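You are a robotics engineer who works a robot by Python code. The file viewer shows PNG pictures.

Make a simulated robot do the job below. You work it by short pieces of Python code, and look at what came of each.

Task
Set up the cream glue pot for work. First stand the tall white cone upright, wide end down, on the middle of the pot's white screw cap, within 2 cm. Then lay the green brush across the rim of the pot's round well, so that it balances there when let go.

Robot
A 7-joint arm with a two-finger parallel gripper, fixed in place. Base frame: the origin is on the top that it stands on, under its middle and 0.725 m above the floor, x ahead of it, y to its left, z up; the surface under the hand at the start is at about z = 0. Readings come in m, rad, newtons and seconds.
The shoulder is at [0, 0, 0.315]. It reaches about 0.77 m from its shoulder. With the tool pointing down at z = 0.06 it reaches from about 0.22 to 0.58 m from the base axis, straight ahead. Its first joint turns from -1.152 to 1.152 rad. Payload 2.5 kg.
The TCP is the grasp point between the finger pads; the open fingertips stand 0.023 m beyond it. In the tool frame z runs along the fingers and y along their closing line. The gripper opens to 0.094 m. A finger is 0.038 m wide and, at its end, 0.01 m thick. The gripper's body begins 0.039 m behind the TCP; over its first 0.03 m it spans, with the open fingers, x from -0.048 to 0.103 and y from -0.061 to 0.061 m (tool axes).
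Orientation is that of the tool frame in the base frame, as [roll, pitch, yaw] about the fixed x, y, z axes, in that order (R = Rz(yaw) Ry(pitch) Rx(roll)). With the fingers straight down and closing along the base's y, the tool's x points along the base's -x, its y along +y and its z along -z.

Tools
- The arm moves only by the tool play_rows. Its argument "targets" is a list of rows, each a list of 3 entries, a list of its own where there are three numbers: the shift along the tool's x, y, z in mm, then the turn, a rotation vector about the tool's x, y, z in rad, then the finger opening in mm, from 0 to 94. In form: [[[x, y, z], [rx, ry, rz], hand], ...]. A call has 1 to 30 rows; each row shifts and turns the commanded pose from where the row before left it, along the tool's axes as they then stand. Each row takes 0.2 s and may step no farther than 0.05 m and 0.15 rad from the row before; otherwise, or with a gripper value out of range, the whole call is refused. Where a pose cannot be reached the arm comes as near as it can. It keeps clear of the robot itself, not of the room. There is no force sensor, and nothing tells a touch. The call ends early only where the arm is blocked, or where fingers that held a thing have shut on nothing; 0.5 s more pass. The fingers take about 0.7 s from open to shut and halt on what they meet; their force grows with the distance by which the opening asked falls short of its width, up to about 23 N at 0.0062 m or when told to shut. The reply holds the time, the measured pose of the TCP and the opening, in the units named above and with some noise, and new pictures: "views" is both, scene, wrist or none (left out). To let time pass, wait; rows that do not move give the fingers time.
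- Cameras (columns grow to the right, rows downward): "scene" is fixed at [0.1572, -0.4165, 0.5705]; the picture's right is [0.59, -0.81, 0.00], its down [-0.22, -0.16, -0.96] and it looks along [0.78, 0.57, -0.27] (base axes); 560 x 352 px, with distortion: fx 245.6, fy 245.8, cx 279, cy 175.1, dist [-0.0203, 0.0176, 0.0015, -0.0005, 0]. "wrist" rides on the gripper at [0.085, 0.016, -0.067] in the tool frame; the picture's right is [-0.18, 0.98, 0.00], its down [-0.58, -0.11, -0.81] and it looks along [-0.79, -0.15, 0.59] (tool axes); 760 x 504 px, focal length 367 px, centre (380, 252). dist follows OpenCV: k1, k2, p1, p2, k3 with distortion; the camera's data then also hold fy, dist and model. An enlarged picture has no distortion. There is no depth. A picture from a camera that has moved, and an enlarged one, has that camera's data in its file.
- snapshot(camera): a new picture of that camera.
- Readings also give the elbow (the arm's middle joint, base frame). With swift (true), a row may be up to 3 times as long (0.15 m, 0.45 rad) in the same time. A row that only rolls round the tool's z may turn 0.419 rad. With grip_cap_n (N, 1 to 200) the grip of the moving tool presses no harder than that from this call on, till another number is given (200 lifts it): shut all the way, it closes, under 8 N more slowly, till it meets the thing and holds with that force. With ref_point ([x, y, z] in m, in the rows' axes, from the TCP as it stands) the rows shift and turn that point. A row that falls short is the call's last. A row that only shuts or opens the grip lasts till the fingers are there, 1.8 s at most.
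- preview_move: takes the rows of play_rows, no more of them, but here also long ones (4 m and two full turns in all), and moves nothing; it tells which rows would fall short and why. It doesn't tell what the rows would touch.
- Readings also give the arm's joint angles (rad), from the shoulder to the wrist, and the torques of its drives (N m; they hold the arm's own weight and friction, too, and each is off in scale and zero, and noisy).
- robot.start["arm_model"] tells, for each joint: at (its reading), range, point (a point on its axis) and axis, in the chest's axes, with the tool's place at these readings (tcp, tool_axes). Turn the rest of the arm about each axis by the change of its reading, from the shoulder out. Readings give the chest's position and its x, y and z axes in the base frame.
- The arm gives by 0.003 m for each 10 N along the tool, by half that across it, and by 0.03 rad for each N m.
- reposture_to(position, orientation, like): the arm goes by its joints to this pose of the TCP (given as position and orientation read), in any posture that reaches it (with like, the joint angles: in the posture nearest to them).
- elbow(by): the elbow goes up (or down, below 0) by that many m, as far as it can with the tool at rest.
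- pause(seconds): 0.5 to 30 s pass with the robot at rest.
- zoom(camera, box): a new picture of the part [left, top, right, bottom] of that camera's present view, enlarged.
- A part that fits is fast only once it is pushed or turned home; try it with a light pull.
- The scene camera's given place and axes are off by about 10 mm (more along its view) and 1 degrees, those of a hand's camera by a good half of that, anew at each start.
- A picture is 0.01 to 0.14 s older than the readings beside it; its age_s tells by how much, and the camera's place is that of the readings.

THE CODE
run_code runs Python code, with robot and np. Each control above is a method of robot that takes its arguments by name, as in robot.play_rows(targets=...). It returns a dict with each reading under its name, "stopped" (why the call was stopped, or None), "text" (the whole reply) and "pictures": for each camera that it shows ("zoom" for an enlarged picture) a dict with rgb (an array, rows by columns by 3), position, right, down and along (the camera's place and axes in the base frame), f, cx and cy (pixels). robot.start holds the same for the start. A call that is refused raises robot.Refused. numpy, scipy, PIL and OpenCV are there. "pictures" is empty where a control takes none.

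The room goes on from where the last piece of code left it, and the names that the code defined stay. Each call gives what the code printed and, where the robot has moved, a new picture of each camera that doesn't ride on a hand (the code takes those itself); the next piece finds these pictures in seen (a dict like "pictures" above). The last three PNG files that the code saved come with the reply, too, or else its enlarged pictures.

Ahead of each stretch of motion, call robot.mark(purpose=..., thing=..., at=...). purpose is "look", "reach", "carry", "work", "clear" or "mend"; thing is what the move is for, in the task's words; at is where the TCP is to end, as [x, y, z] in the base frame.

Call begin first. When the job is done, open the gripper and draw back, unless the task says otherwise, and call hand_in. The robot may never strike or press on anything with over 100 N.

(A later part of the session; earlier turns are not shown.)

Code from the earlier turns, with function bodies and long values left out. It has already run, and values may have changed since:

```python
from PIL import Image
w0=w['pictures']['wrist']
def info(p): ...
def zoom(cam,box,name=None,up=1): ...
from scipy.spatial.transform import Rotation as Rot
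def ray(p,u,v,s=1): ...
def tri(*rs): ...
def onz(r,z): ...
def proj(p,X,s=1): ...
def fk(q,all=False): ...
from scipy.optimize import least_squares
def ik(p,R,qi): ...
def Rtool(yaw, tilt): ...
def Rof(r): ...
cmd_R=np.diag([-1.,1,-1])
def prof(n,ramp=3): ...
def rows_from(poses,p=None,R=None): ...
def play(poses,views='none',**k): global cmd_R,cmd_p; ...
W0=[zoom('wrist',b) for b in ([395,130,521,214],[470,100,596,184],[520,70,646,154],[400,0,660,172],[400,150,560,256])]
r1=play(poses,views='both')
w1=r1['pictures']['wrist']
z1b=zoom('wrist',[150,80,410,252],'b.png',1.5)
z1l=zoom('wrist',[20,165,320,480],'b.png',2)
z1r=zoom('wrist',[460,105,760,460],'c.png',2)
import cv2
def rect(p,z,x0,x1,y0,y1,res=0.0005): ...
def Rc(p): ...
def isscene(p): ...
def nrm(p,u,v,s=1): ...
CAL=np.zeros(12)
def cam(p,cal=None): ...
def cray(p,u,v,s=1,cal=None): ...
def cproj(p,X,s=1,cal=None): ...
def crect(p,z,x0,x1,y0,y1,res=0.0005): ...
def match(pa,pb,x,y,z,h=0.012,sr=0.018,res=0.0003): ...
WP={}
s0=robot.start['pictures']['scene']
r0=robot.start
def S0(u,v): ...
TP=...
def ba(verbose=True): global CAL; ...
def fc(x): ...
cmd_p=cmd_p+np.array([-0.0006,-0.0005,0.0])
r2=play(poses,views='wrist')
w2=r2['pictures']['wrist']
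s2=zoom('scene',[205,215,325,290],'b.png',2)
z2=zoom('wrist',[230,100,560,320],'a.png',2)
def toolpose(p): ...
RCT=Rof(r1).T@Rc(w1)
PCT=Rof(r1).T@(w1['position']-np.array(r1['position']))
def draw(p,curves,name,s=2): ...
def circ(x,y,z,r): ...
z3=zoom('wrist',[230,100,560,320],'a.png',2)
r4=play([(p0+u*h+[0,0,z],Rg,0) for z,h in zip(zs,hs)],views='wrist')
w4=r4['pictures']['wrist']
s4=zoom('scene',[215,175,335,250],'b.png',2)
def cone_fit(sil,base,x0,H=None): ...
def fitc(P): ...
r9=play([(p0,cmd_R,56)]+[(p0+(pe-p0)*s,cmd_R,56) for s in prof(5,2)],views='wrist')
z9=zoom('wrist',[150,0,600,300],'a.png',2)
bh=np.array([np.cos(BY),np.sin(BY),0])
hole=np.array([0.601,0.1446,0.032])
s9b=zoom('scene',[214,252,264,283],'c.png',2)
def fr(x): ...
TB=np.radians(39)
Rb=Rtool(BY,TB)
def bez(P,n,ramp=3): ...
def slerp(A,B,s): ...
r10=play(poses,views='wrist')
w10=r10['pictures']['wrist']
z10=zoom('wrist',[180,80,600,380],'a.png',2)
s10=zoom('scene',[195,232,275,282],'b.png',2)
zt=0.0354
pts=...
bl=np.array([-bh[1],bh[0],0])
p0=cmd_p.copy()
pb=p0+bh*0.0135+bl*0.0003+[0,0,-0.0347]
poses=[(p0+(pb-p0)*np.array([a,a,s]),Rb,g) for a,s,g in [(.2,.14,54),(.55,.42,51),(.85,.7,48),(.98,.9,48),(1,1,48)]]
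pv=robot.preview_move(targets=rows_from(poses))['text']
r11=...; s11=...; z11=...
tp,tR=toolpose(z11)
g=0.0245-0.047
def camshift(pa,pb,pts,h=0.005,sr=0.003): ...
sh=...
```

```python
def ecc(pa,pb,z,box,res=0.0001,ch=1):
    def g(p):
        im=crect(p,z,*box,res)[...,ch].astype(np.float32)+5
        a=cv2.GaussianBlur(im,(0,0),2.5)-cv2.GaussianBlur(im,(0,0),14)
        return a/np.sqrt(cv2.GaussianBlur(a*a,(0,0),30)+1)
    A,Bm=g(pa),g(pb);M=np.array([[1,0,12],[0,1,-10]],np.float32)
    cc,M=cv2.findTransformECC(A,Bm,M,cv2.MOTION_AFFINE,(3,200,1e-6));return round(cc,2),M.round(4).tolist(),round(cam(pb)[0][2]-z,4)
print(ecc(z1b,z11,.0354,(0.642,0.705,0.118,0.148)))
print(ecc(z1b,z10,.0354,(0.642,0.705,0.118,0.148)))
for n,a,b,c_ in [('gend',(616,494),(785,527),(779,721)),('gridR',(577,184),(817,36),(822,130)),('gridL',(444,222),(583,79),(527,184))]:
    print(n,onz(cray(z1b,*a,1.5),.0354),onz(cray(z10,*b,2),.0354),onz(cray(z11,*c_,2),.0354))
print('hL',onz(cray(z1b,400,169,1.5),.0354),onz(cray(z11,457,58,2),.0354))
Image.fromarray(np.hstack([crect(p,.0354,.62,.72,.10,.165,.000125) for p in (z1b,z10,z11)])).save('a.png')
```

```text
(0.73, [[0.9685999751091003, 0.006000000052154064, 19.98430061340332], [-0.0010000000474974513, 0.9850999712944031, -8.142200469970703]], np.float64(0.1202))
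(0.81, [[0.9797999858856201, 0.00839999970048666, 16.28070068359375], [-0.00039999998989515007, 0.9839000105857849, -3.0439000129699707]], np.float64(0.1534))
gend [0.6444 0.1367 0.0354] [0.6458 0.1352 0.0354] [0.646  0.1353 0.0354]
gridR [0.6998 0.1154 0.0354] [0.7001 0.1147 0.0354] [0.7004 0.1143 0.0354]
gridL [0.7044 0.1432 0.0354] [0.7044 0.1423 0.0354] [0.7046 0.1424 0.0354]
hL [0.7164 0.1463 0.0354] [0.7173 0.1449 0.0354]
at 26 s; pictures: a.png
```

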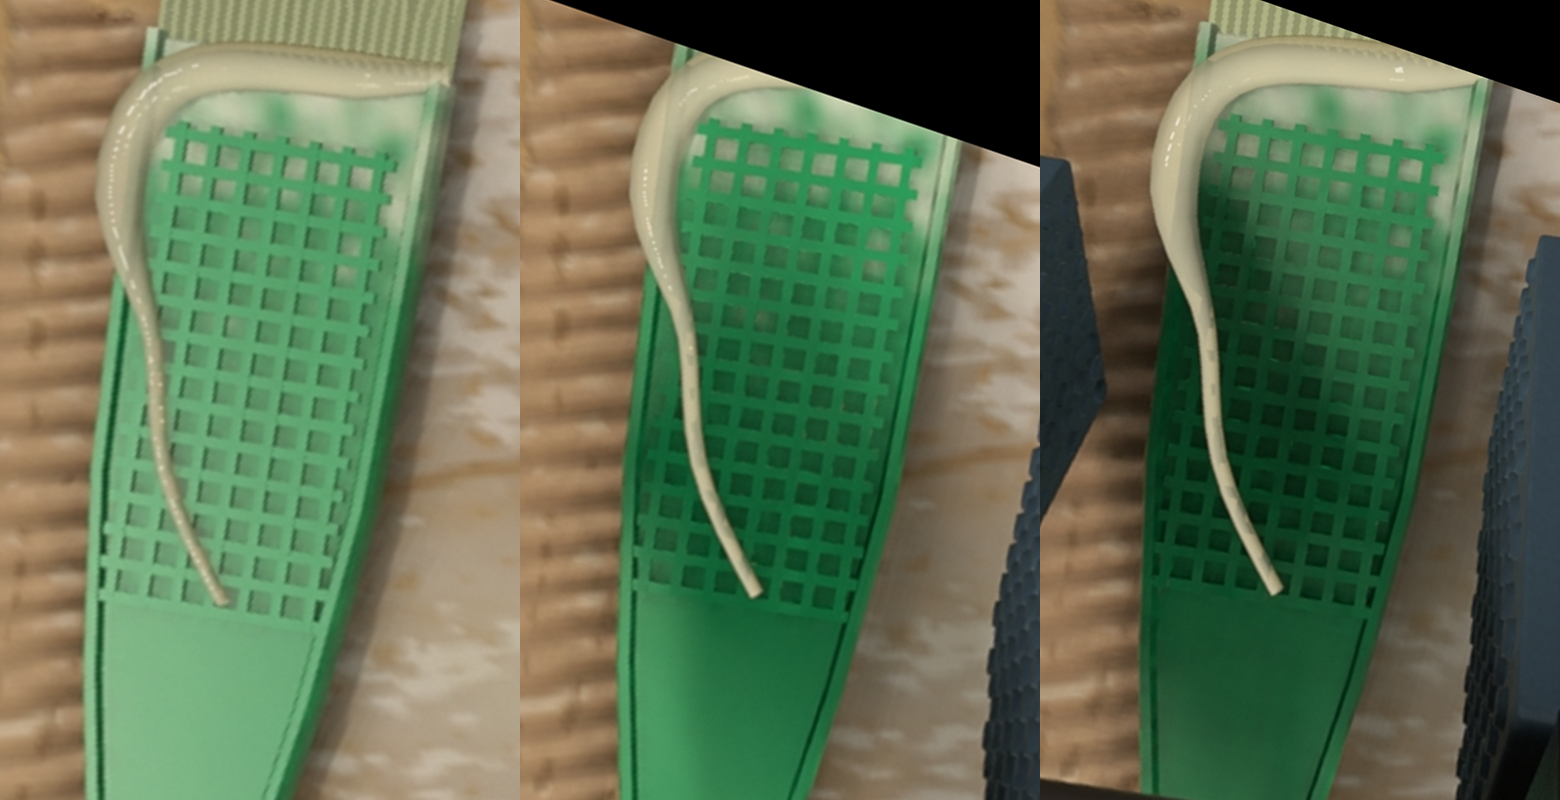

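```python
def intool(ob,x=0.0182):
    tp,tR=toolpose(ob[0]);o,d=cray(*ob);o=tR.T@(o-tp);d=tR.T@d;return o+d*(x-o[0])/d[0]
for op,L,R_ in [(.0942,(z1l,645,47,2),(z1r,905,54,2)),(.0555,(z2,160,319,2),(z2,1087,163,2)),(.0345,(z3,318,293,2),(z3,905,195,2)),(.049,(z11,366,296,2),(z11,978,194,2))]:
    a,b=intool(L),intool(R_);print(op,a.round(4),b.round(4),(b[1]-a[1]-op).round(4))
print(ecc(z1b,z9,.0354,(0.642,0.705,0.118,0.148)))
```

```text
0.0942 [ 0.0182 -0.0478  0.0226] [0.0182 0.0474 0.0223] 0.001
0.0555 [ 0.0182 -0.0282  0.0225] [0.0182 0.0283 0.0228] 0.0011
0.0345 [ 0.0182 -0.0179  0.0225] [0.0182 0.018  0.0226] 0.0014
0.049 [ 0.0182 -0.0256  0.0226] [0.0182 0.0254 0.0227] 0.002
(0.75, [[0.9925000071525574, 0.0035000001080334187, 20.325899124145508], [-0.0012000000569969416, 0.9972000122070312, 5.116499900817871]], np.float64(0.3849))
at 26 s; pictures: none, as the robot has not moved
```

```python
p1=cmd_p+[0,0,-0.0008]
r12=play([(p1,Rb,43),(p1,Rb,0)],views='wrist',grip_cap_n=14)
w12=r12['pictures']['wrist']
z12=zoom('wrist',[180,80,600,380],'a.png',2)
s12=zoom('scene',[214,250,264,281],'b.png',2)
pgb=cmd_p.copy()
```

```text
t: 27.1
position: [0.6663, 0.1347, 0.0577]
orientation: [-3.137, -0.68, -0.158]
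opening: 0.0348
joint angles: [-0.171, 1.522, 0.34, 0.55, -0.991, 0.576, -2.192]
joint torques: [0.52, -12.27, 0.5, -5.47, -0.21, -0.3, 0.0]
elbow: [0.2947, 0.0594, 0.3039]
joints allow a turn about the tool's z of: [5.585, -0.873]
chest position: [-0.0004, 0.0006, 0.3154]
chest axes: [[1.0, 0.0, 0.0], [0.0, 1.0, 0.0], [0.0, 0.0, 1.0]]
stopped None err mm [ 1.1  0.1 -1. ] rot [ 0.0036  0.0001 -0.0001]
{'position': array([0.6871, 0.1168, 0.1649]), 'right': array([-0.2928, -0.9486, -0.1203]), 'down': array([-0.931 ,  0.2541,  0.2621]), 'along': array([-0.2181,  0.1887, -0.9575]), 'f': 616.1, 'cx': 363.2, 'cy': 289.0, 'age_s': 0.075, 'rgb': (504, 760, 3)}
{'position': array([ 0.1572, -0.4165,  0.5705]), 'right': array([ 0.5889, -0.8082,  0.    ]), 'down': array([-0.2198, -0.1602, -0.9623]), 'along': array([ 0.7777,  0.5667, -0.272 ]), 'f': 2747.2, 'cx': 728.1, 'cy': -836.4, 'age_s': 0.095, 'rgb': (350, 560, 3)}
at 27 s; pictures: scene, a.png, b.png
```

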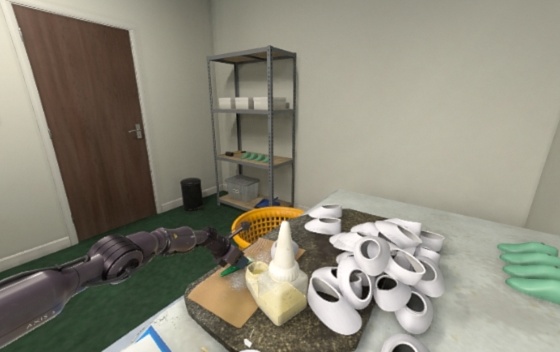

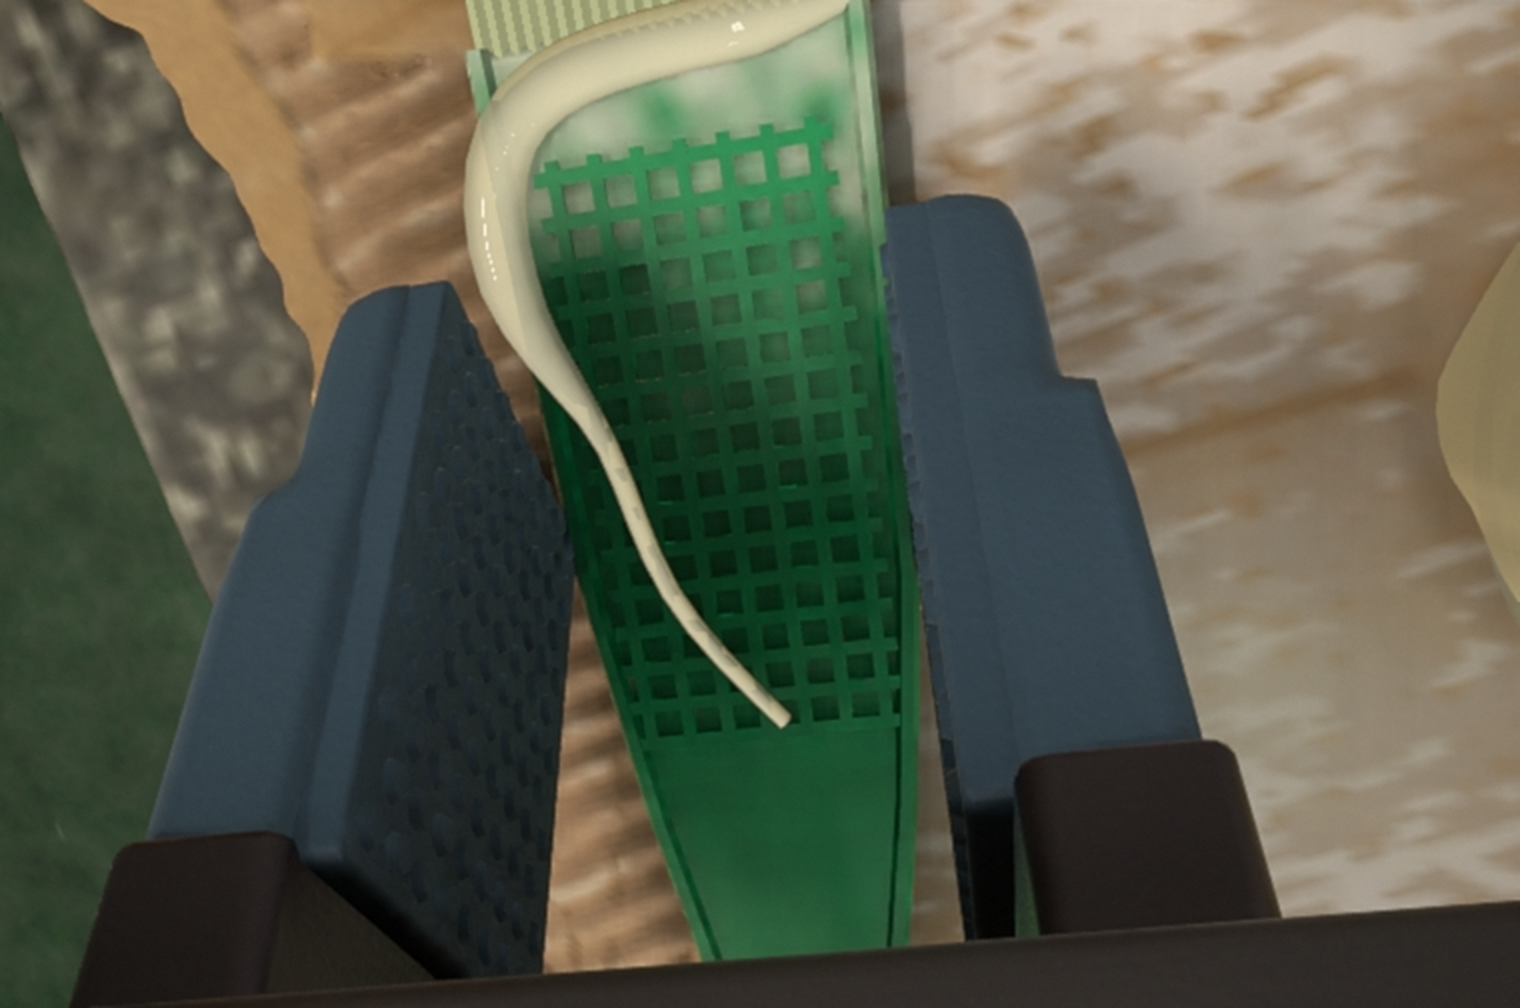

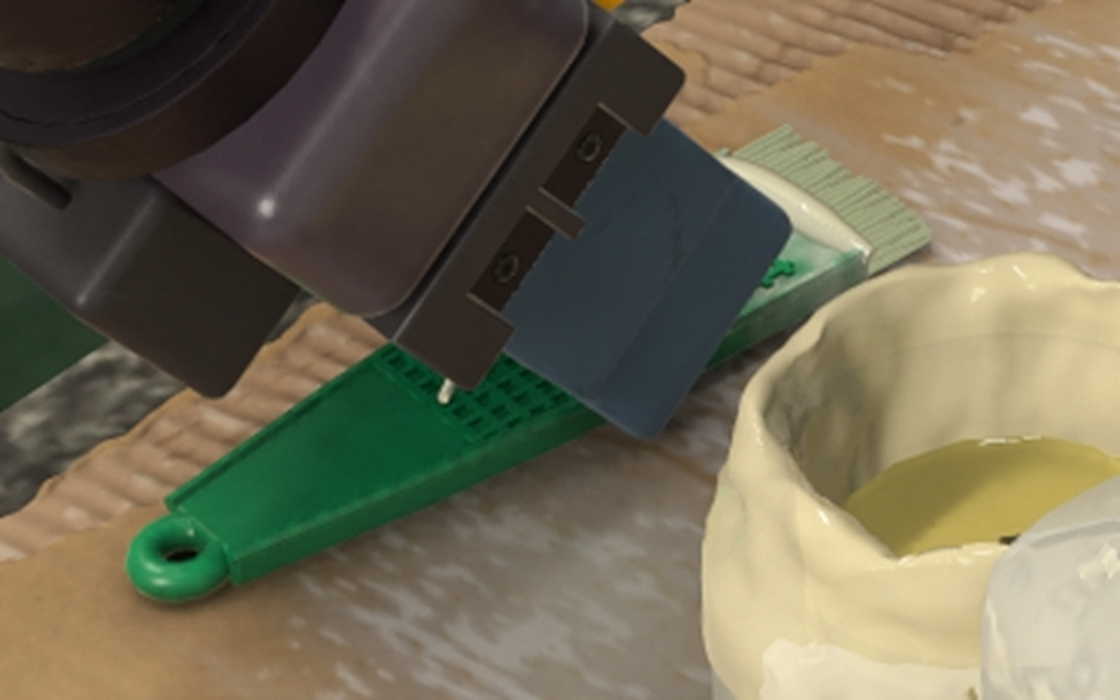

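```python
Rw=Rtool(-0.24,TB)
pw=np.array([0.645,0.0226,pgb[2]+0.0563]);ph=pw+[0,0,0.014]
P,ss=bez([cmd_p,cmd_p+[-0.003,0.004,0.105],ph+[0.004,0.03,0.04],ph],14,3)
poses=[(p,slerp(cmd_R,Rw,np.clip((s-.15)/.8,0,1)),0) for p,s in zip(P,ss)]
print(np.round(np.array(P)-[0,0,pgb[2]-0.029],3))
pv=robot.preview_move(targets=rows_from(poses))['text'];print(pv)
ok=all(p[2]-pgb[2]+0.029>0.097 for p in P if p[1]<0.105)
print(ok)
if pv.startswith('every row') and ok:
    robot.mark(purpose='carry',thing='green brush',at=[float(x) for x in pw])
    r13=play(poses,views='wrist')
    w13=r13['pictures']['wrist']
    z13=zoom('wrist',[180,80,600,380],'a.png',2)
    s13=zoom('scene',[222,238,292,282],'b.png',2)
```

```text
[[0.665 0.135 0.033]
 [0.665 0.135 0.042]
 [0.664 0.134 0.054]
 [0.663 0.131 0.07 ]
 [0.662 0.125 0.086]
 [0.66  0.116 0.1  ]
 [0.658 0.104 0.112]
 [0.655 0.09  0.119]
 [0.653 0.073 0.122]
 [0.65  0.057 0.121]
 [0.648 0.042 0.115]
 [0.646 0.031 0.108]
 [0.645 0.025 0.103]
 [0.645 0.023 0.099]]
every row is in reach
True
t: 29.1
position: [0.658, 0.1, 0.1444]
orientation: [3.141, -0.681, -0.193]
opening: 0.018
joint angles: [-0.08, 1.215, 0.314, 0.887, -0.983, 0.576, -2.133]
joint torques: [0.59, -11.69, 0.33, -6.02, -0.28, -0.27, 0.04]
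elbow: [0.2924, 0.0341, 0.3934]
joints allow a turn about the tool's z of: [6.109, -0.873]
chest position: [-0.0004, 0.0006, 0.3154]
chest axes: [[1.0, 0.0, 0.0], [0.0, 1.0, 0.0], [0.0, 0.0, 1.0]]
stopped in row 8: the held thing left the tool; the commanded pose is now the measured one
stopped stopped in row 8: the held thing left the tool; the commanded pose is now the measured one err mm [13.  77.4 15.4] rot [-0.0005 -0.0002  0.0466]
{'position': array([0.6781, 0.0782, 0.2487]), 'right': array([-0.3295, -0.9368, -0.1174]), 'down': array([-0.9202,  0.2908,  0.2619]), 'along': array([-0.2112,  0.1943, -0.958 ]), 'f': 616.1, 'cx': 363.2, 'cy': 289.0, 'age_s': 0.078, 'rgb': (504, 760, 3)}
{'position': array([ 0.1572, -0.4165,  0.5705]), 'right': array([ 0.5889, -0.8082,  0.    ]), 'down': array([-0.2198, -0.1602, -0.9623]), 'along': array([ 0.7777,  0.5667, -0.272 ]), 'f': 1947.8, 'cx': 454.6, 'cy': -498.4, 'age_s': 0.097, 'rgb': (350, 560, 3)}
at 30 s; pictures: scene, a.png, b.png
```

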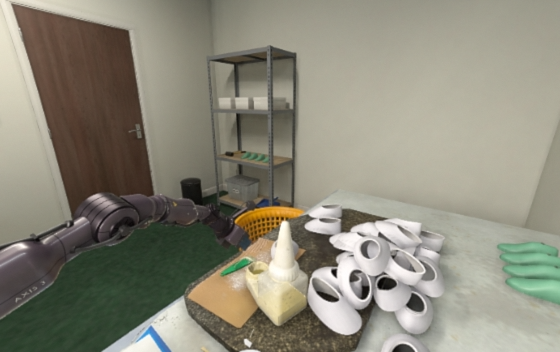

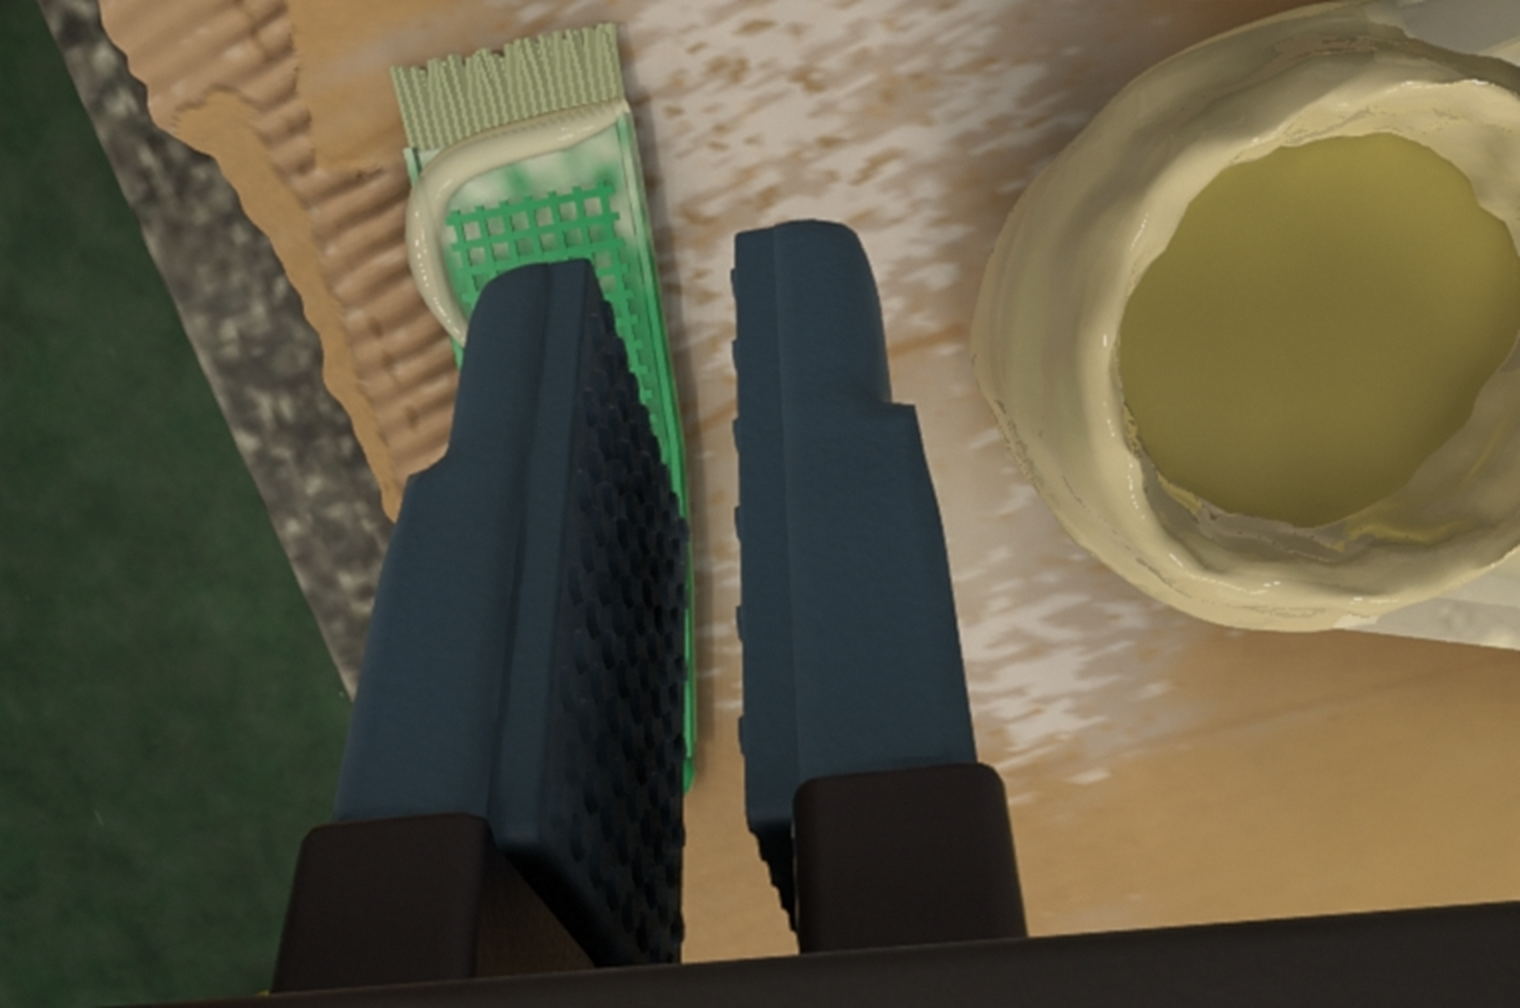

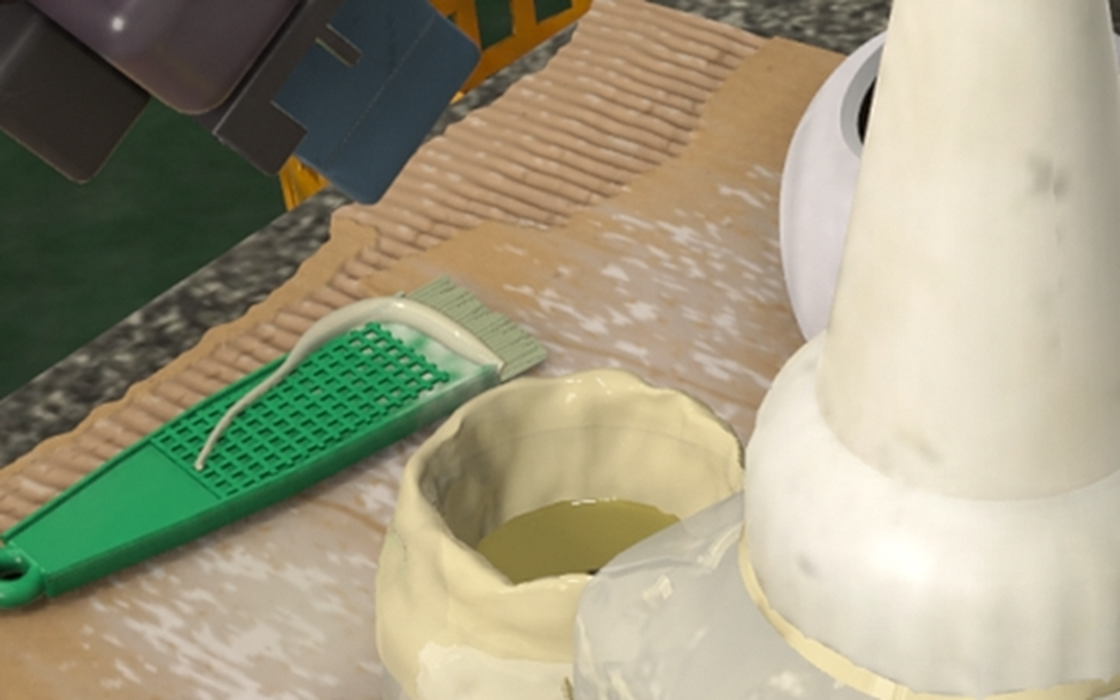

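```python
cmd_p=np.array(r13['position']);cmd_R=Rof(r13)
s13b=zoom('scene',[214,250,264,281])
# bundle adjustment with a pose error for each stop
views={'0':r0,'1':r1,'2':r2,'4':r4,'9':r9,'10':r10,'11':r11,'12':r12,'13':r13}
wp={'0':w0,'1':w1,'2':w2,'4':w4,'9':z9,'10':z10,'11':z11,'12':z12,'13':z13}
def vid(p):
    if isscene(p): return None
    for k,q in wp.items():
        if np.allclose(q['position'],p['position'],atol=1e-5): return k
    raise Exception
WP2=dict(WP)
WP2['glueend']=WP['glueend']+[(z10,785,527,2),(z11,779,721,2),(s11,436,401,2),(z9,156,611,2)]
WP2['gridR']=[(z1b,577,184,1.5),(z10,817,36,2),(z11,822,130,2),(s9b,787,220,2)]
WP2['hL']=[(z1b,400,169,1.5),(z11,457,58,2),(s9b,715,102,2)]
WP2['nR']=[(z1b,712,680,1.5),(z10,879,815,2),(s9b,226,512,2)]
WP2['neckL']=WP['neckL']+[(z10,748,825,2)]
cands=[z9,z10,z11,z12,z13,w2,w4,w10,w12,w13,s13,s10,W0[2]]
k=0
for x in np.arange(0.59,0.76,0.018):
  for y in (0.06,0.075,0.09,0.168):
    pa=z1b;uv=cproj(pa,[x,y,.029])
    if not(30<uv[0]<730 and 30<uv[1]<474): pa=w1;uv=cproj(pa,[x,y,.029])
    if np.hypot(x-.645,y-.023)<0.055: continue
    ob=[(pa,*uv,1)];used=set()
    for pb_ in cands:
        if vid(pb_) in used: continue
        sc,d_,uv=match(pa,pb_,x,y,0.029,h=0.007,sr=0.004,res=0.00015)
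        if sc>0.82 and np.abs(d_).max()<0.0035: ob.append((pb_,*uv,1));used.add(vid(pb_))
    if len(ob)>2: WP2['p%d'%k]=ob;k+=1
print(k,[[vid(o[0]) for o in WP2[n]] for n in WP2 if n[0]=='p'])
```

```text
{'position': array([ 0.1572, -0.4165,  0.5705]), 'right': array([ 0.5889, -0.8082,  0.    ]), 'down': array([-0.2198, -0.1602, -0.9623]), 'along': array([ 0.7777,  0.5667, -0.272 ]), 'f': 2747.2, 'cx': 728.1, 'cy': -836.4, 'age_s': 0.097, 'rgb': (350, 560, 3)}
Traceback (most recent call last):
  File "code34", line 27, in <module>
    if vid(pb_) in used: continue
       ~~~^^^^^
  File "code34", line 11, in vid
    raise Exception
Exception
at 30 s; pictures: 080_zoom.png
```

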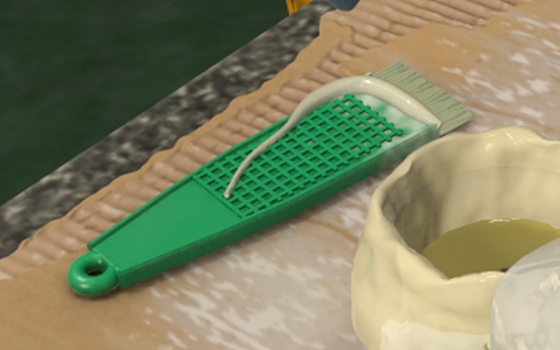

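```python
vk=list(views)
base={k:toolpose(wp[k]) for k in vk}
rk={id(r):k for k,r in views.items()}
tobs=[]
for n in TP:
    for sx,sy,r,o in TP[n][2]: tobs.append((n,sx,sy,rk[id(r)],o,0.0))
for kk,pic,a,b in [('2',s2,(538,219),(494,273)),('4',s4,(476,229),(431,280)),('10',s10,(607,254),(556,330)),('11',s11,(617,166),(534,289)),('12',s12,(590,146),(507,267))]:
    g=(views[kk]['opening']-0.0942)/2
    tobs+=[('fs',1,1,kk,(pic,*a,2),g),('fs',-1,1,kk,(pic,*b,2),g)]
for kk,pic,L,R_ in [('2',z2,(160,319),(1087,163)),('12',z12,(447,282),(888,210)),('13',z13,(587,260),(736,235))][:2]:
    g=(views[kk]['opening']-0.0942)/2
    tobs+=[('tip',1,-1,kk,(pic,*L,2),g),('tip',1,1,kk,(pic,*R_,2),g)]
wn=list(WP2);tn=list(TP)
def un(o): v=np.r_[nrm(*o),1];return v/np.linalg.norm(v)
def ci(p): v=vid(p);return len(vk) if v is None else vk.index(v)
Wi=np.array([i for i,n in enumerate(wn) for o in WP2[n]]);Wc=np.array([ci(o[0]) for n in wn for o in WP2[n]]);Wd=np.array([un(o) for n in wn for o in WP2[n]])
Ti=np.array([tn.index(t[0]) for t in tobs]);Ts=np.array([[t[1],t[2],1] for t in tobs]);Tv=np.array([vk.index(t[3]) for t in tobs]);Tc=np.array([ci(t[4][0]) for t in tobs]);Td=np.array([un(t[4]) for t in tobs]);Tg=np.array([[0,t[5],0] for t in tobs])
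BP=np.array([base[k][0] for k in vk]);BR=np.array([base[k][1] for k in vk]);RP=np.array([views[k]['position'] for k in vk])
T0=np.array([TP[n][0] for n in tn]);TS=np.array([TP[n][1] for n in tn]);nv=len(vk)
pl=np.array([i for i,n in enumerate(wn) if n[0]=='p' or n in('m0','m1','m2','m3')])
def unpack(x): return x[:12],x[12:12+6*nv].reshape(-1,6),x[12+6*nv:12+6*nv+3*len(tn)].reshape(-1,3),x[12+6*nv+3*len(tn):].reshape(-1,3)
def f(x):
    cal,dv,T,W=unpack(x)
    P=BP+dv[:,:3];R=Rot.from_rotvec(dv[:,3:]).as_matrix()@BR
    CP=np.vstack([P+R@(PCT+RCT@cal[:3]),s0['position']+Rc(s0)@cal[6:9]]);CR=np.concatenate([R@RCT@Rot.from_rotvec(cal[3:6]).as_matrix(),[Rc(s0)@Rot.from_rotvec(cal[9:]).as_matrix()]])
    def rs(X,c,d,sm):
        v=X-CP[c];dd=np.einsum('nij,nj->ni',CR[c],d);return (np.cross(v,dd)/np.hypot(sm,0.0006*np.linalg.norm(v,axis=1))[:,None]).ravel()
    Xt=P[Tv]+np.einsum('nij,nj->ni',R[Tv],(T[Ti]+Tg)*Ts)
    return np.r_[cal/np.array([.004,.004,.005,.007,.007,.007,.007,.007,.012,.012,.012,.012]),(dv/[.001,.001,.001,.0015,.0015,.0015]).ravel(),((P-RP)/.001).ravel(),((T-T0)/TS).ravel(),rs(W[Wi],Wc,Wd,.0002),rs(Xt,Tc,Td,.0003),(W[pl,2]-W[pl,2].mean())/.0005]
x0=np.r_[CAL,np.zeros(6*nv),T0.ravel(),np.concatenate([tri(*[cray(*o) for o in WP2[n]])[0] for n in wn])]
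s=least_squares(f,x0,loss='soft_l1',f_scale=1.5,x_scale=.01)
cal2,dv,T,W=unpack(s.x);print(cal2.round(4),np.sqrt((s.fun**2).mean()))
print((dv*1000).round(1));print('card',W[pl,2].mean())
for n,X in zip(wn,W):
    if n[0]!='p': print(n,X.round(4))
print(dict(zip(tn,T.round(4).tolist())))
for kk in ('10','11','12'):
    i=vk.index(kk);R=Rot.from_rotvec(dv[i,3:]).as_matrix()@BR[i];print(kk,(BP[i]+dv[i,:3]).round(4),(BP[i]+dv[i,:3]+R@(T[0]*[-1,0,1])).round(4))
a=Image.fromarray(s12['rgb']).crop((240,140,400,250)).resize((800,550),Image.BICUBIC);b=Image.fromarray(s13b['rgb']).crop((240,140,400,250)).resize((800,550),Image.BICUBIC)
Image.fromarray(np.clip(np.hstack([a,b])*1.8,0,255).astype(np.uint8)).save('a.png')
Image.fromarray(np.clip(np.array(Image.fromarray(z12['rgb']).crop((220,200,360,340)).resize((980,980),Image.BICUBIC))*3.0,0,255).astype(np.uint8)).save('b.png')
```

```text
[ 0.003  -0.0047  0.0073  0.0047 -0.0007  0.0107 -0.0043 -0.0089  0.0018
 -0.0146  0.002   0.0043] 0.5137947127612811
[[-1.  -0.6  0.1 -1.  -0.4 -1.7]
 [ 0.2 -0.  -0.5 -0.3 -0.6  1. ]
 [ 0.5  0.4 -0.5  0.1 -0.1  0. ]
 [ 0.1  0.2  0.   0.   0.1  0.1]
 [ 0.1  1.4  0.1  0.9  0.1  0.3]
 [-0.5  1.1  0.7  0.4  0.1 -0.2]
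 [-0.6  1.3 -0.4  0.   0.1  0.4]
 [ 0.3 -0.4 -0.8  0.   0.   0. ]
 [ 0.2  1.4  0.6 -0.  -0.   0. ]]
card 0.027822425321565782
m0 [0.5948 0.0723 0.0278]
m1 [0.6113 0.0817 0.0278]
m2 [0.6096 0.1078 0.0279]
m3 [0.5833 0.0839 0.0278]
m4 [ 0.4724 -0.0117  0.0247]
m5 [0.469  0.0273 0.0247]
m6 [0.4675 0.0663 0.0247]
hole [0.6005 0.146  0.0309]
neckL [0.6053 0.1539 0.034 ]
c1 [0.4774 0.155  0.0284]
c2 [ 0.4895 -0.0354  0.0277]
capmark [ 0.6215 -0.1049  0.1798]
glueend [0.6448 0.1366 0.0343]
brL [0.73   0.1452 0.0307]
conemark [0.6356 0.0048 0.134 ]
cc [ 0.8924 -0.0056  0.0255]
gridR [0.7001 0.1155 0.0345]
hL [0.7171 0.1465 0.0342]
nR [0.602  0.1362 0.034 ]
{'tip': [0.0184, 0.048, 0.0226], 'so': [0.0259, 0.0395, -0.0484], 'si': [0.026, 0.0216, -0.0484], 'base': [0.0193, 0.0475, -0.0294], 'blk': [0.0201, 0.0613, -0.0381], 'step': [0.0187, 0.0602, 0.0007], 'fs': [0.0099, 0.0629, -0.0333], 'tipo': [0.0183, 0.0555, 0.0234]}
10 [0.6527 0.1367 0.0935] [0.6524 0.1367 0.0644]
11 [0.6656 0.1345 0.0591] [0.6655 0.1346 0.03  ]
12 [0.6663 0.1348 0.0586] [0.6662 0.1349 0.0294]
at 30 s; pictures: a.png, b.png
```

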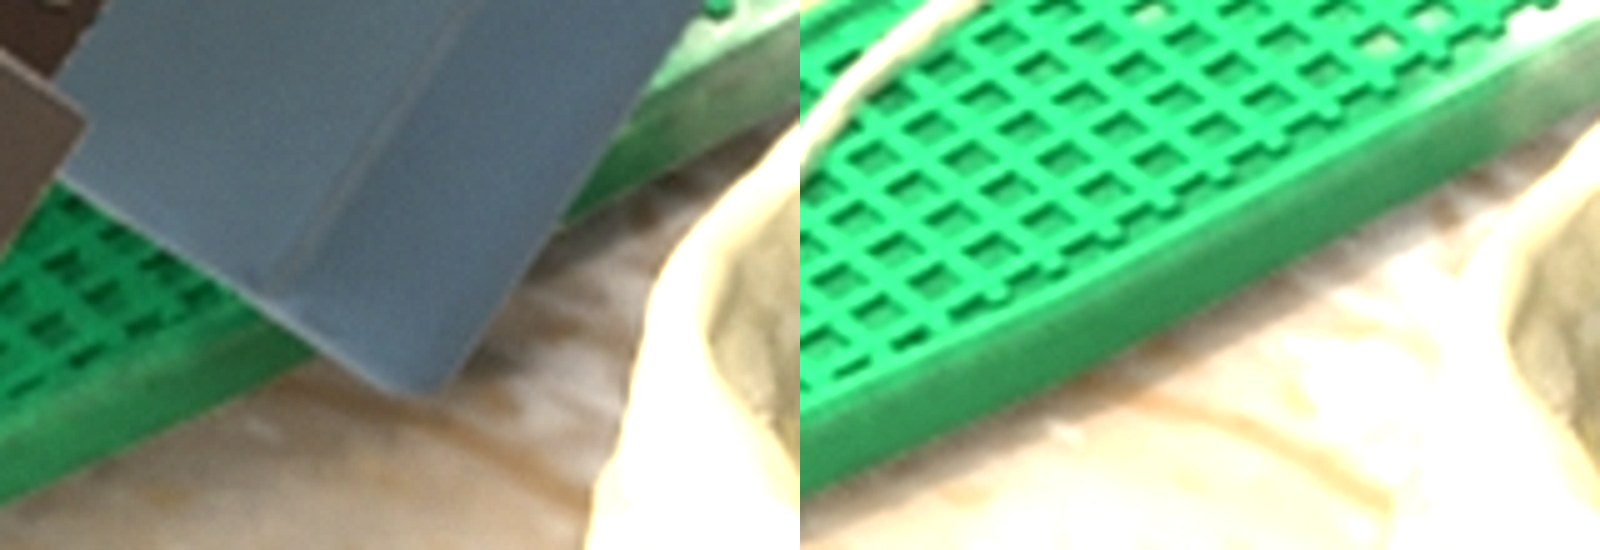

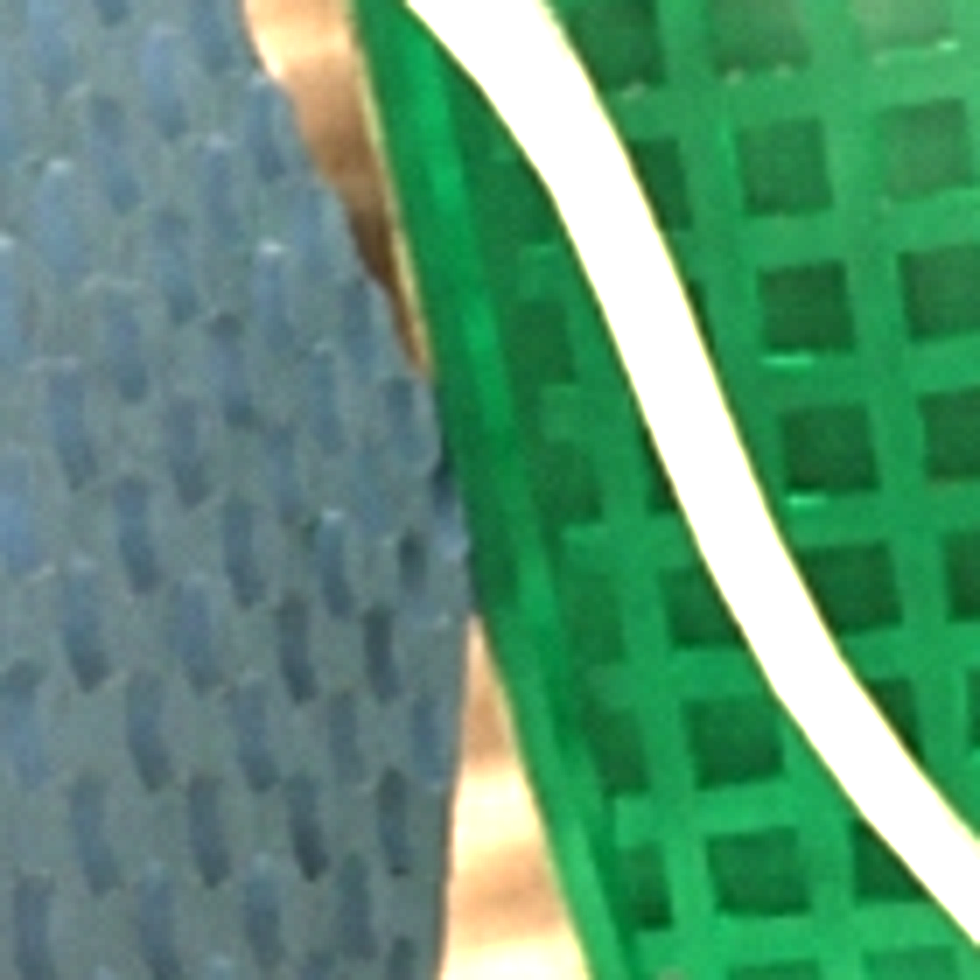

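```python
CAL=cal2
zt=0.0341
sh13=dv[vk.index('13'),:3]
for n,uv in dict(hL=(404,150),hR=(630,112),gridR=(615,189)).items():
    o,d_=cray(z13,*uv,2);print(n,onz((o+sh13,d_),zt))
for n,a,b in [('hole',(174,508),(94,272)),('nR',(226,512),(119,274)),('gend',(436,355),(228,196)),('hR',(858,204),(440,123)),('hL',(715,102),(368,73))]:
    print(n,onz(cray(s9b,*a,2),zt),onz(cray(s13b,*b,1),zt))
for x,y in [(.603,.145),(.645,.137),(.70,.128)]:
    print(match(s9b,s13b,x,y,zt,h=0.009,sr=0.006,res=0.0001)[:2],match(s9b,s12,x,y,zt,h=0.009,sr=0.006,res=0.0001)[:2])
print(toolpose(z13)[0]+sh13,cmd_p,pgb)
```

```text
hL [0.7207 0.1444 0.0341]
hR [0.7129 0.1069 0.0341]
gridR [0.7028 0.1135 0.0341]
hole [0.5979 0.143  0.0341] [0.6005 0.1428 0.0341]
nR [0.6017 0.1362 0.0341] [0.6042 0.1362 0.0341]
gend [0.6449 0.1371 0.0341] [0.6481 0.1359 0.0341]
hR [0.7104 0.1095 0.0341] [0.7131 0.1071 0.0341]
hL [0.717  0.1467 0.0341] [0.7192 0.144  0.0341]
(0.921837568283081, array([ 0.0027, -0.0003,  0.    ])) (0.8550536036491394, array([ 0.0005, -0.0008,  0.    ]))
(0.9635024070739746, array([ 0.0026, -0.0011,  0.    ])) (0.5631551146507263, array([ 0.0004, -0.0011,  0.    ]))
(0.9383997917175293, array([ 0.0024, -0.002 ,  0.    ])) (0.2978426218032837, array([-0.0001, -0.0055,  0.    ]))
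[0.65783631 0.09857634 0.14380373] [0.658  0.1    0.1444] [0.66518524 0.13462446 0.05870212]
at 30 s; pictures: none, as the robot has not moved
```

```python
cmd_p=np.array([0.6579,0.0993,0.1441])
BY=-0.1725;Rb=Rtool(BY,TB);bh=np.array([np.cos(BY),np.sin(BY),0]);bl=np.array([-bh[1],bh[0],0])
pb=np.array([0.670,0.133,0.0557])
P,ss=bez([cmd_p,cmd_p+[0.005,0.025,-0.015],pb+[0,0,0.05],pb+[0,0,0.003]],8,3)
poses=[(p,slerp(cmd_R,Rb,min(1,s*1.4)),48) for p,s in zip(P,ss)]+[(pb+[0,0,0.001],Rb,48),(pb,Rb,48)]
pv=robot.preview_move(targets=rows_from(poses))['text'];print(pv)
if pv.startswith('every row'):
    robot.mark(purpose='mend',thing='green brush',at=[float(x) for x in pb])
    r14=play(poses,views='wrist')
    z14=zoom('wrist',[180,80,600,380],'a.png',2)
    s14=zoom('scene',[214,250,264,281],'b.png',2)
    print(toolpose(z14)[0])
```

```text
every row is in reach
t: 31.8
position: [0.6691, 0.1334, 0.0582]
orientation: [-3.14, -0.682, -0.169]
opening: 0.0477
joint angles: [-0.182, 1.557, 0.339, 0.475, -0.958, 0.606, -2.225]
joint torques: [-0.18, -10.56, 0.29, -4.7, -0.13, -0.29, -0.04]
elbow: [0.295, 0.0642, 0.2928]
joints allow a turn about the tool's z of: [5.585, -0.698]
chest position: [-0.0004, 0.0006, 0.3154]
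chest axes: [[1.0, 0.0, 0.0001], [0.0, 1.0, 0.0], [-0.0001, 0.0, 1.0]]
stopped None err mm [-0.9  0.4  2.5] rot [ 0.001  -0.0015  0.0045]
{'position': array([0.6897, 0.1136, 0.1645]), 'right': array([-0.3091, -0.9439, -0.1163]), 'down': array([-0.9269,  0.2716,  0.2592]), 'along': array([-0.213 ,  0.1879, -0.9588]), 'f': 616.1, 'cx': 363.2, 'cy': 289.0, 'age_s': 0.079, 'rgb': (504, 760, 3)}
{'position': array([ 0.1572, -0.4165,  0.5705]), 'right': array([ 0.5889, -0.8082,  0.    ]), 'down': array([-0.2198, -0.1602, -0.9623]), 'along': array([ 0.7777,  0.5667, -0.272 ]), 'f': 2747.2, 'cx': 728.1, 'cy': -836.4, 'age_s': 0.098, 'rgb': (350, 560, 3)}
[0.66912305 0.13190797 0.0589227 ]
at 33 s; pictures: scene, a.png, b.png
```

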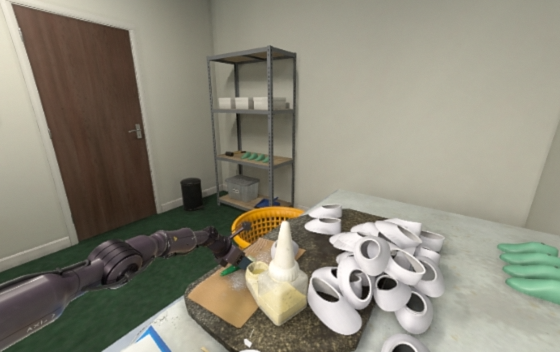

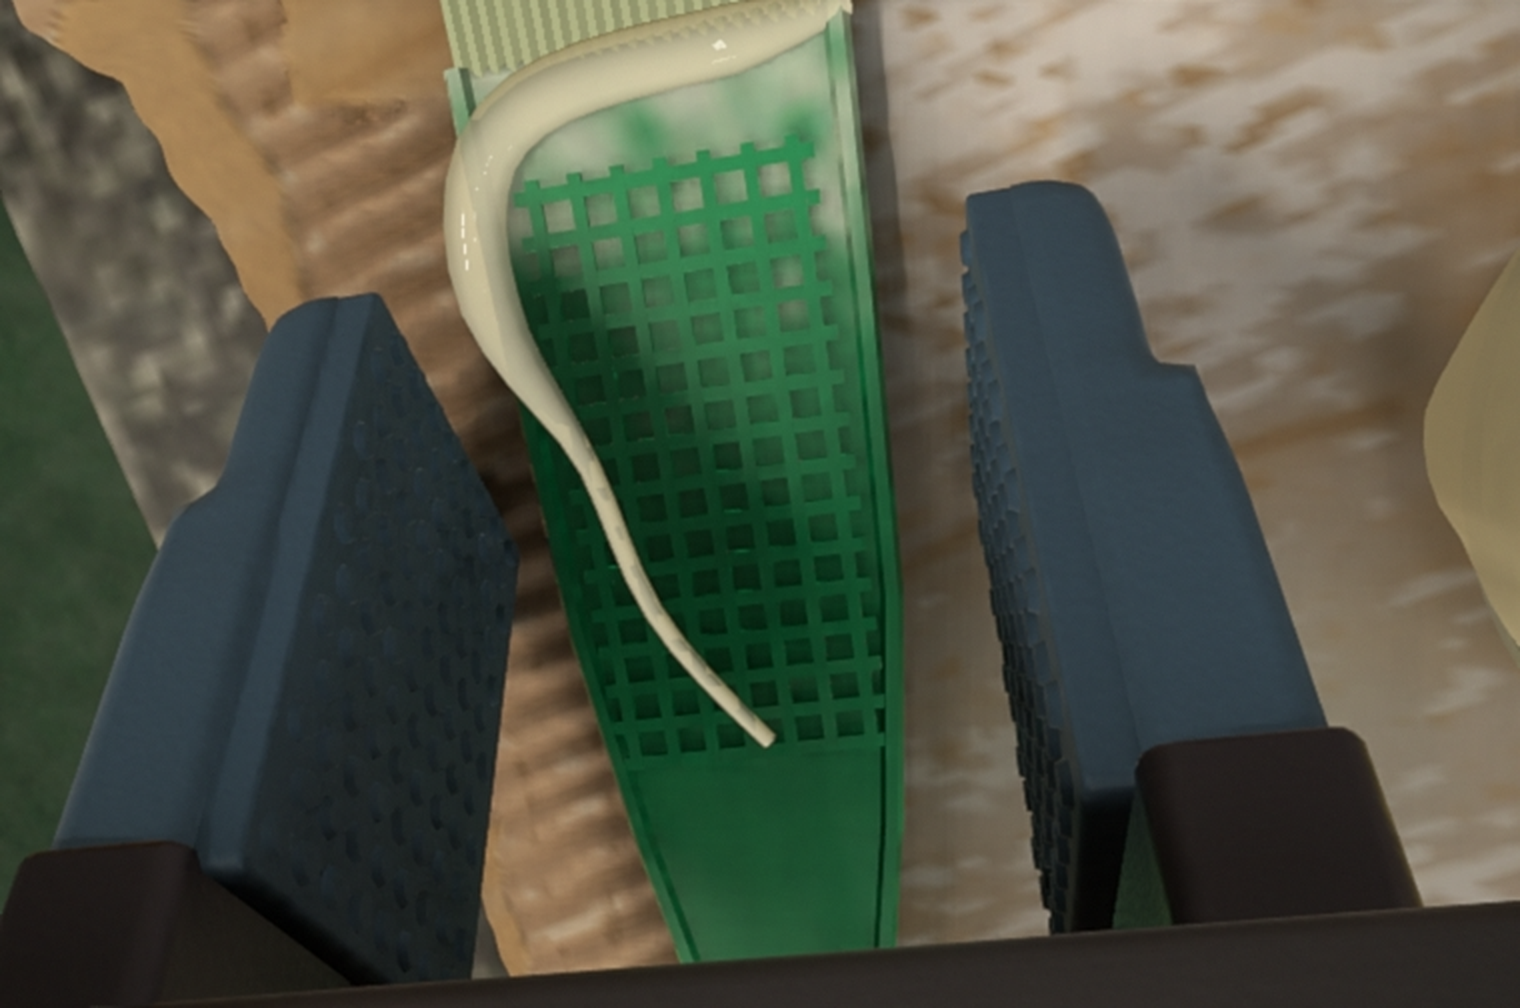

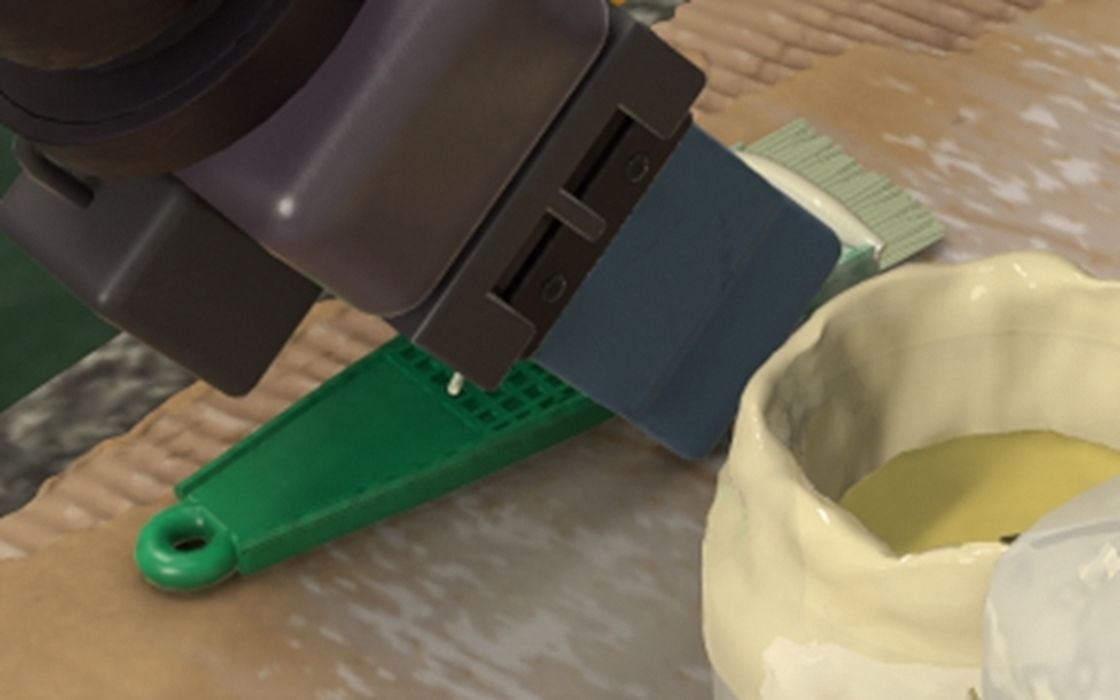

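```python
def solve_pose(wpic,wobs,spic,sobs,op):
    tp,tR=toolpose(wpic);g=(op-0.0942)/2
    def f(sh):
        o=[]
        for uv,X in wobs:
            c,d=cray(wpic,*uv,2);o.append(np.cross(np.array(X)-c-sh,d))
        for uv,sx in sobs:
            c,d=cray(spic,*uv,2);o.append(np.cross(tp+sh+tR@np.array([sx*.0099,.0629+g,-.0333])-c,d))
        return np.concatenate(o)*1000
    s=least_squares(f,np.zeros(3),x_scale=.001);return (tp+s.x).round(4),np.abs(s.fun).max().round(2)
print('11',solve_pose(z11,[((779,721),[.6448,.1366,.0343]),((822,130),[.7001,.1155,.0345])],s11,[((617,166),1),((534,289),-1)],.049))
print('14',solve_pose(z14,[((771,742),[.6474,.1355,.0343]),((814,147),[.7024,.1135,.0345])],s14,[((638,168),1),((554,289),-1)],.0477))
for nm,pic,pp in [('14',z14,[(561,600),(902,590),(444,70),(851,12),(681,960),(893,945)]),('12',z12,[(576,580),(916,590),(468,52),(878,5),(700,960),(909,945)])]:
    tp,tR=toolpose(pic);hh=tR[:,0]*[1,1,0];hh/=np.linalg.norm(hh)
    for uv in pp:
        X=onz(cray(pic,*uv,2),tp[2]-0.024);print(nm,uv,((X-tp)@hh).round(4),((X-tp)@tR[:,1]).round(4))
```

```text
11 (array([0.6656, 0.1344, 0.0593]), np.float64(0.18))
14 (array([0.6694, 0.1321, 0.0576]), np.float64(0.22))
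14 (561, 600) -0.0044 -0.0196
14 (902, 590) -0.0078 0.0156
14 (444, 70) 0.0483 -0.0209
14 (851, 12) 0.0465 0.0175
14 (681, 960) -0.0474 -0.0139
14 (893, 945) -0.0476 0.0098
12 (576, 580) -0.0027 -0.0176
12 (916, 590) -0.0079 0.017
12 (468, 52) 0.0492 -0.0183
12 (878, 5) 0.0466 0.02
12 (700, 960) -0.0478 -0.0117
12 (909, 945) -0.0478 0.0116
at 33 s; pictures: none, as the robot has not moved
```

```python
p1=cmd_p+[0,0.0012,0.0014]
r15=play([(p1,Rb,44),(p1,Rb,0)],views='wrist',grip_cap_n=7)
z15=zoom('wrist',[180,80,600,380],'a.png',2)
s15=zoom('scene',[214,250,264,281],'b.png',2)
pgb=cmd_p.copy()
```

```text
t: 35.3
position: [0.6681, 0.134, 0.0578]
orientation: [-3.139, -0.682, -0.171]
opening: 0.0352
joint angles: [-0.185, 1.559, 0.337, 0.473, -0.956, 0.607, -2.222]
joint torques: [-0.35, -10.33, -0.02, -5.4, -0.18, -0.19, 0.05]
elbow: [0.2923, 0.0652, 0.2954]
joints allow a turn about the tool's z of: [5.585, -0.698]
chest position: [-0.0004, 0.0006, 0.3154]
chest axes: [[1.0, 0.0, 0.0], [0.0, 1.0, 0.0], [0.0, 0.0, 1.0]]
stopped None err mm [-1.9 -0.2  0.7] rot [ 0.0018 -0.0016  0.0031]
{'position': array([0.6896, 0.1161, 0.1641]), 'right': array([-0.3093, -0.9438, -0.1166]), 'down': array([-0.9264,  0.2713,  0.2608]), 'along': array([-0.2145,  0.1887, -0.9583]), 'f': 616.1, 'cx': 363.2, 'cy': 289.0, 'age_s': 0.071, 'rgb': (504, 760, 3)}
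{'position': array([ 0.1572, -0.4165,  0.5705]), 'right': array([ 0.589 , -0.8082,  0.    ]), 'down': array([-0.2198, -0.1602, -0.9623]), 'along': array([ 0.7777,  0.5667, -0.272 ]), 'f': 2747.2, 'cx': 728.1, 'cy': -836.4, 'age_s': 0.091, 'rgb': (350, 560, 3)}
at 35 s; pictures: scene, a.png, b.png
```

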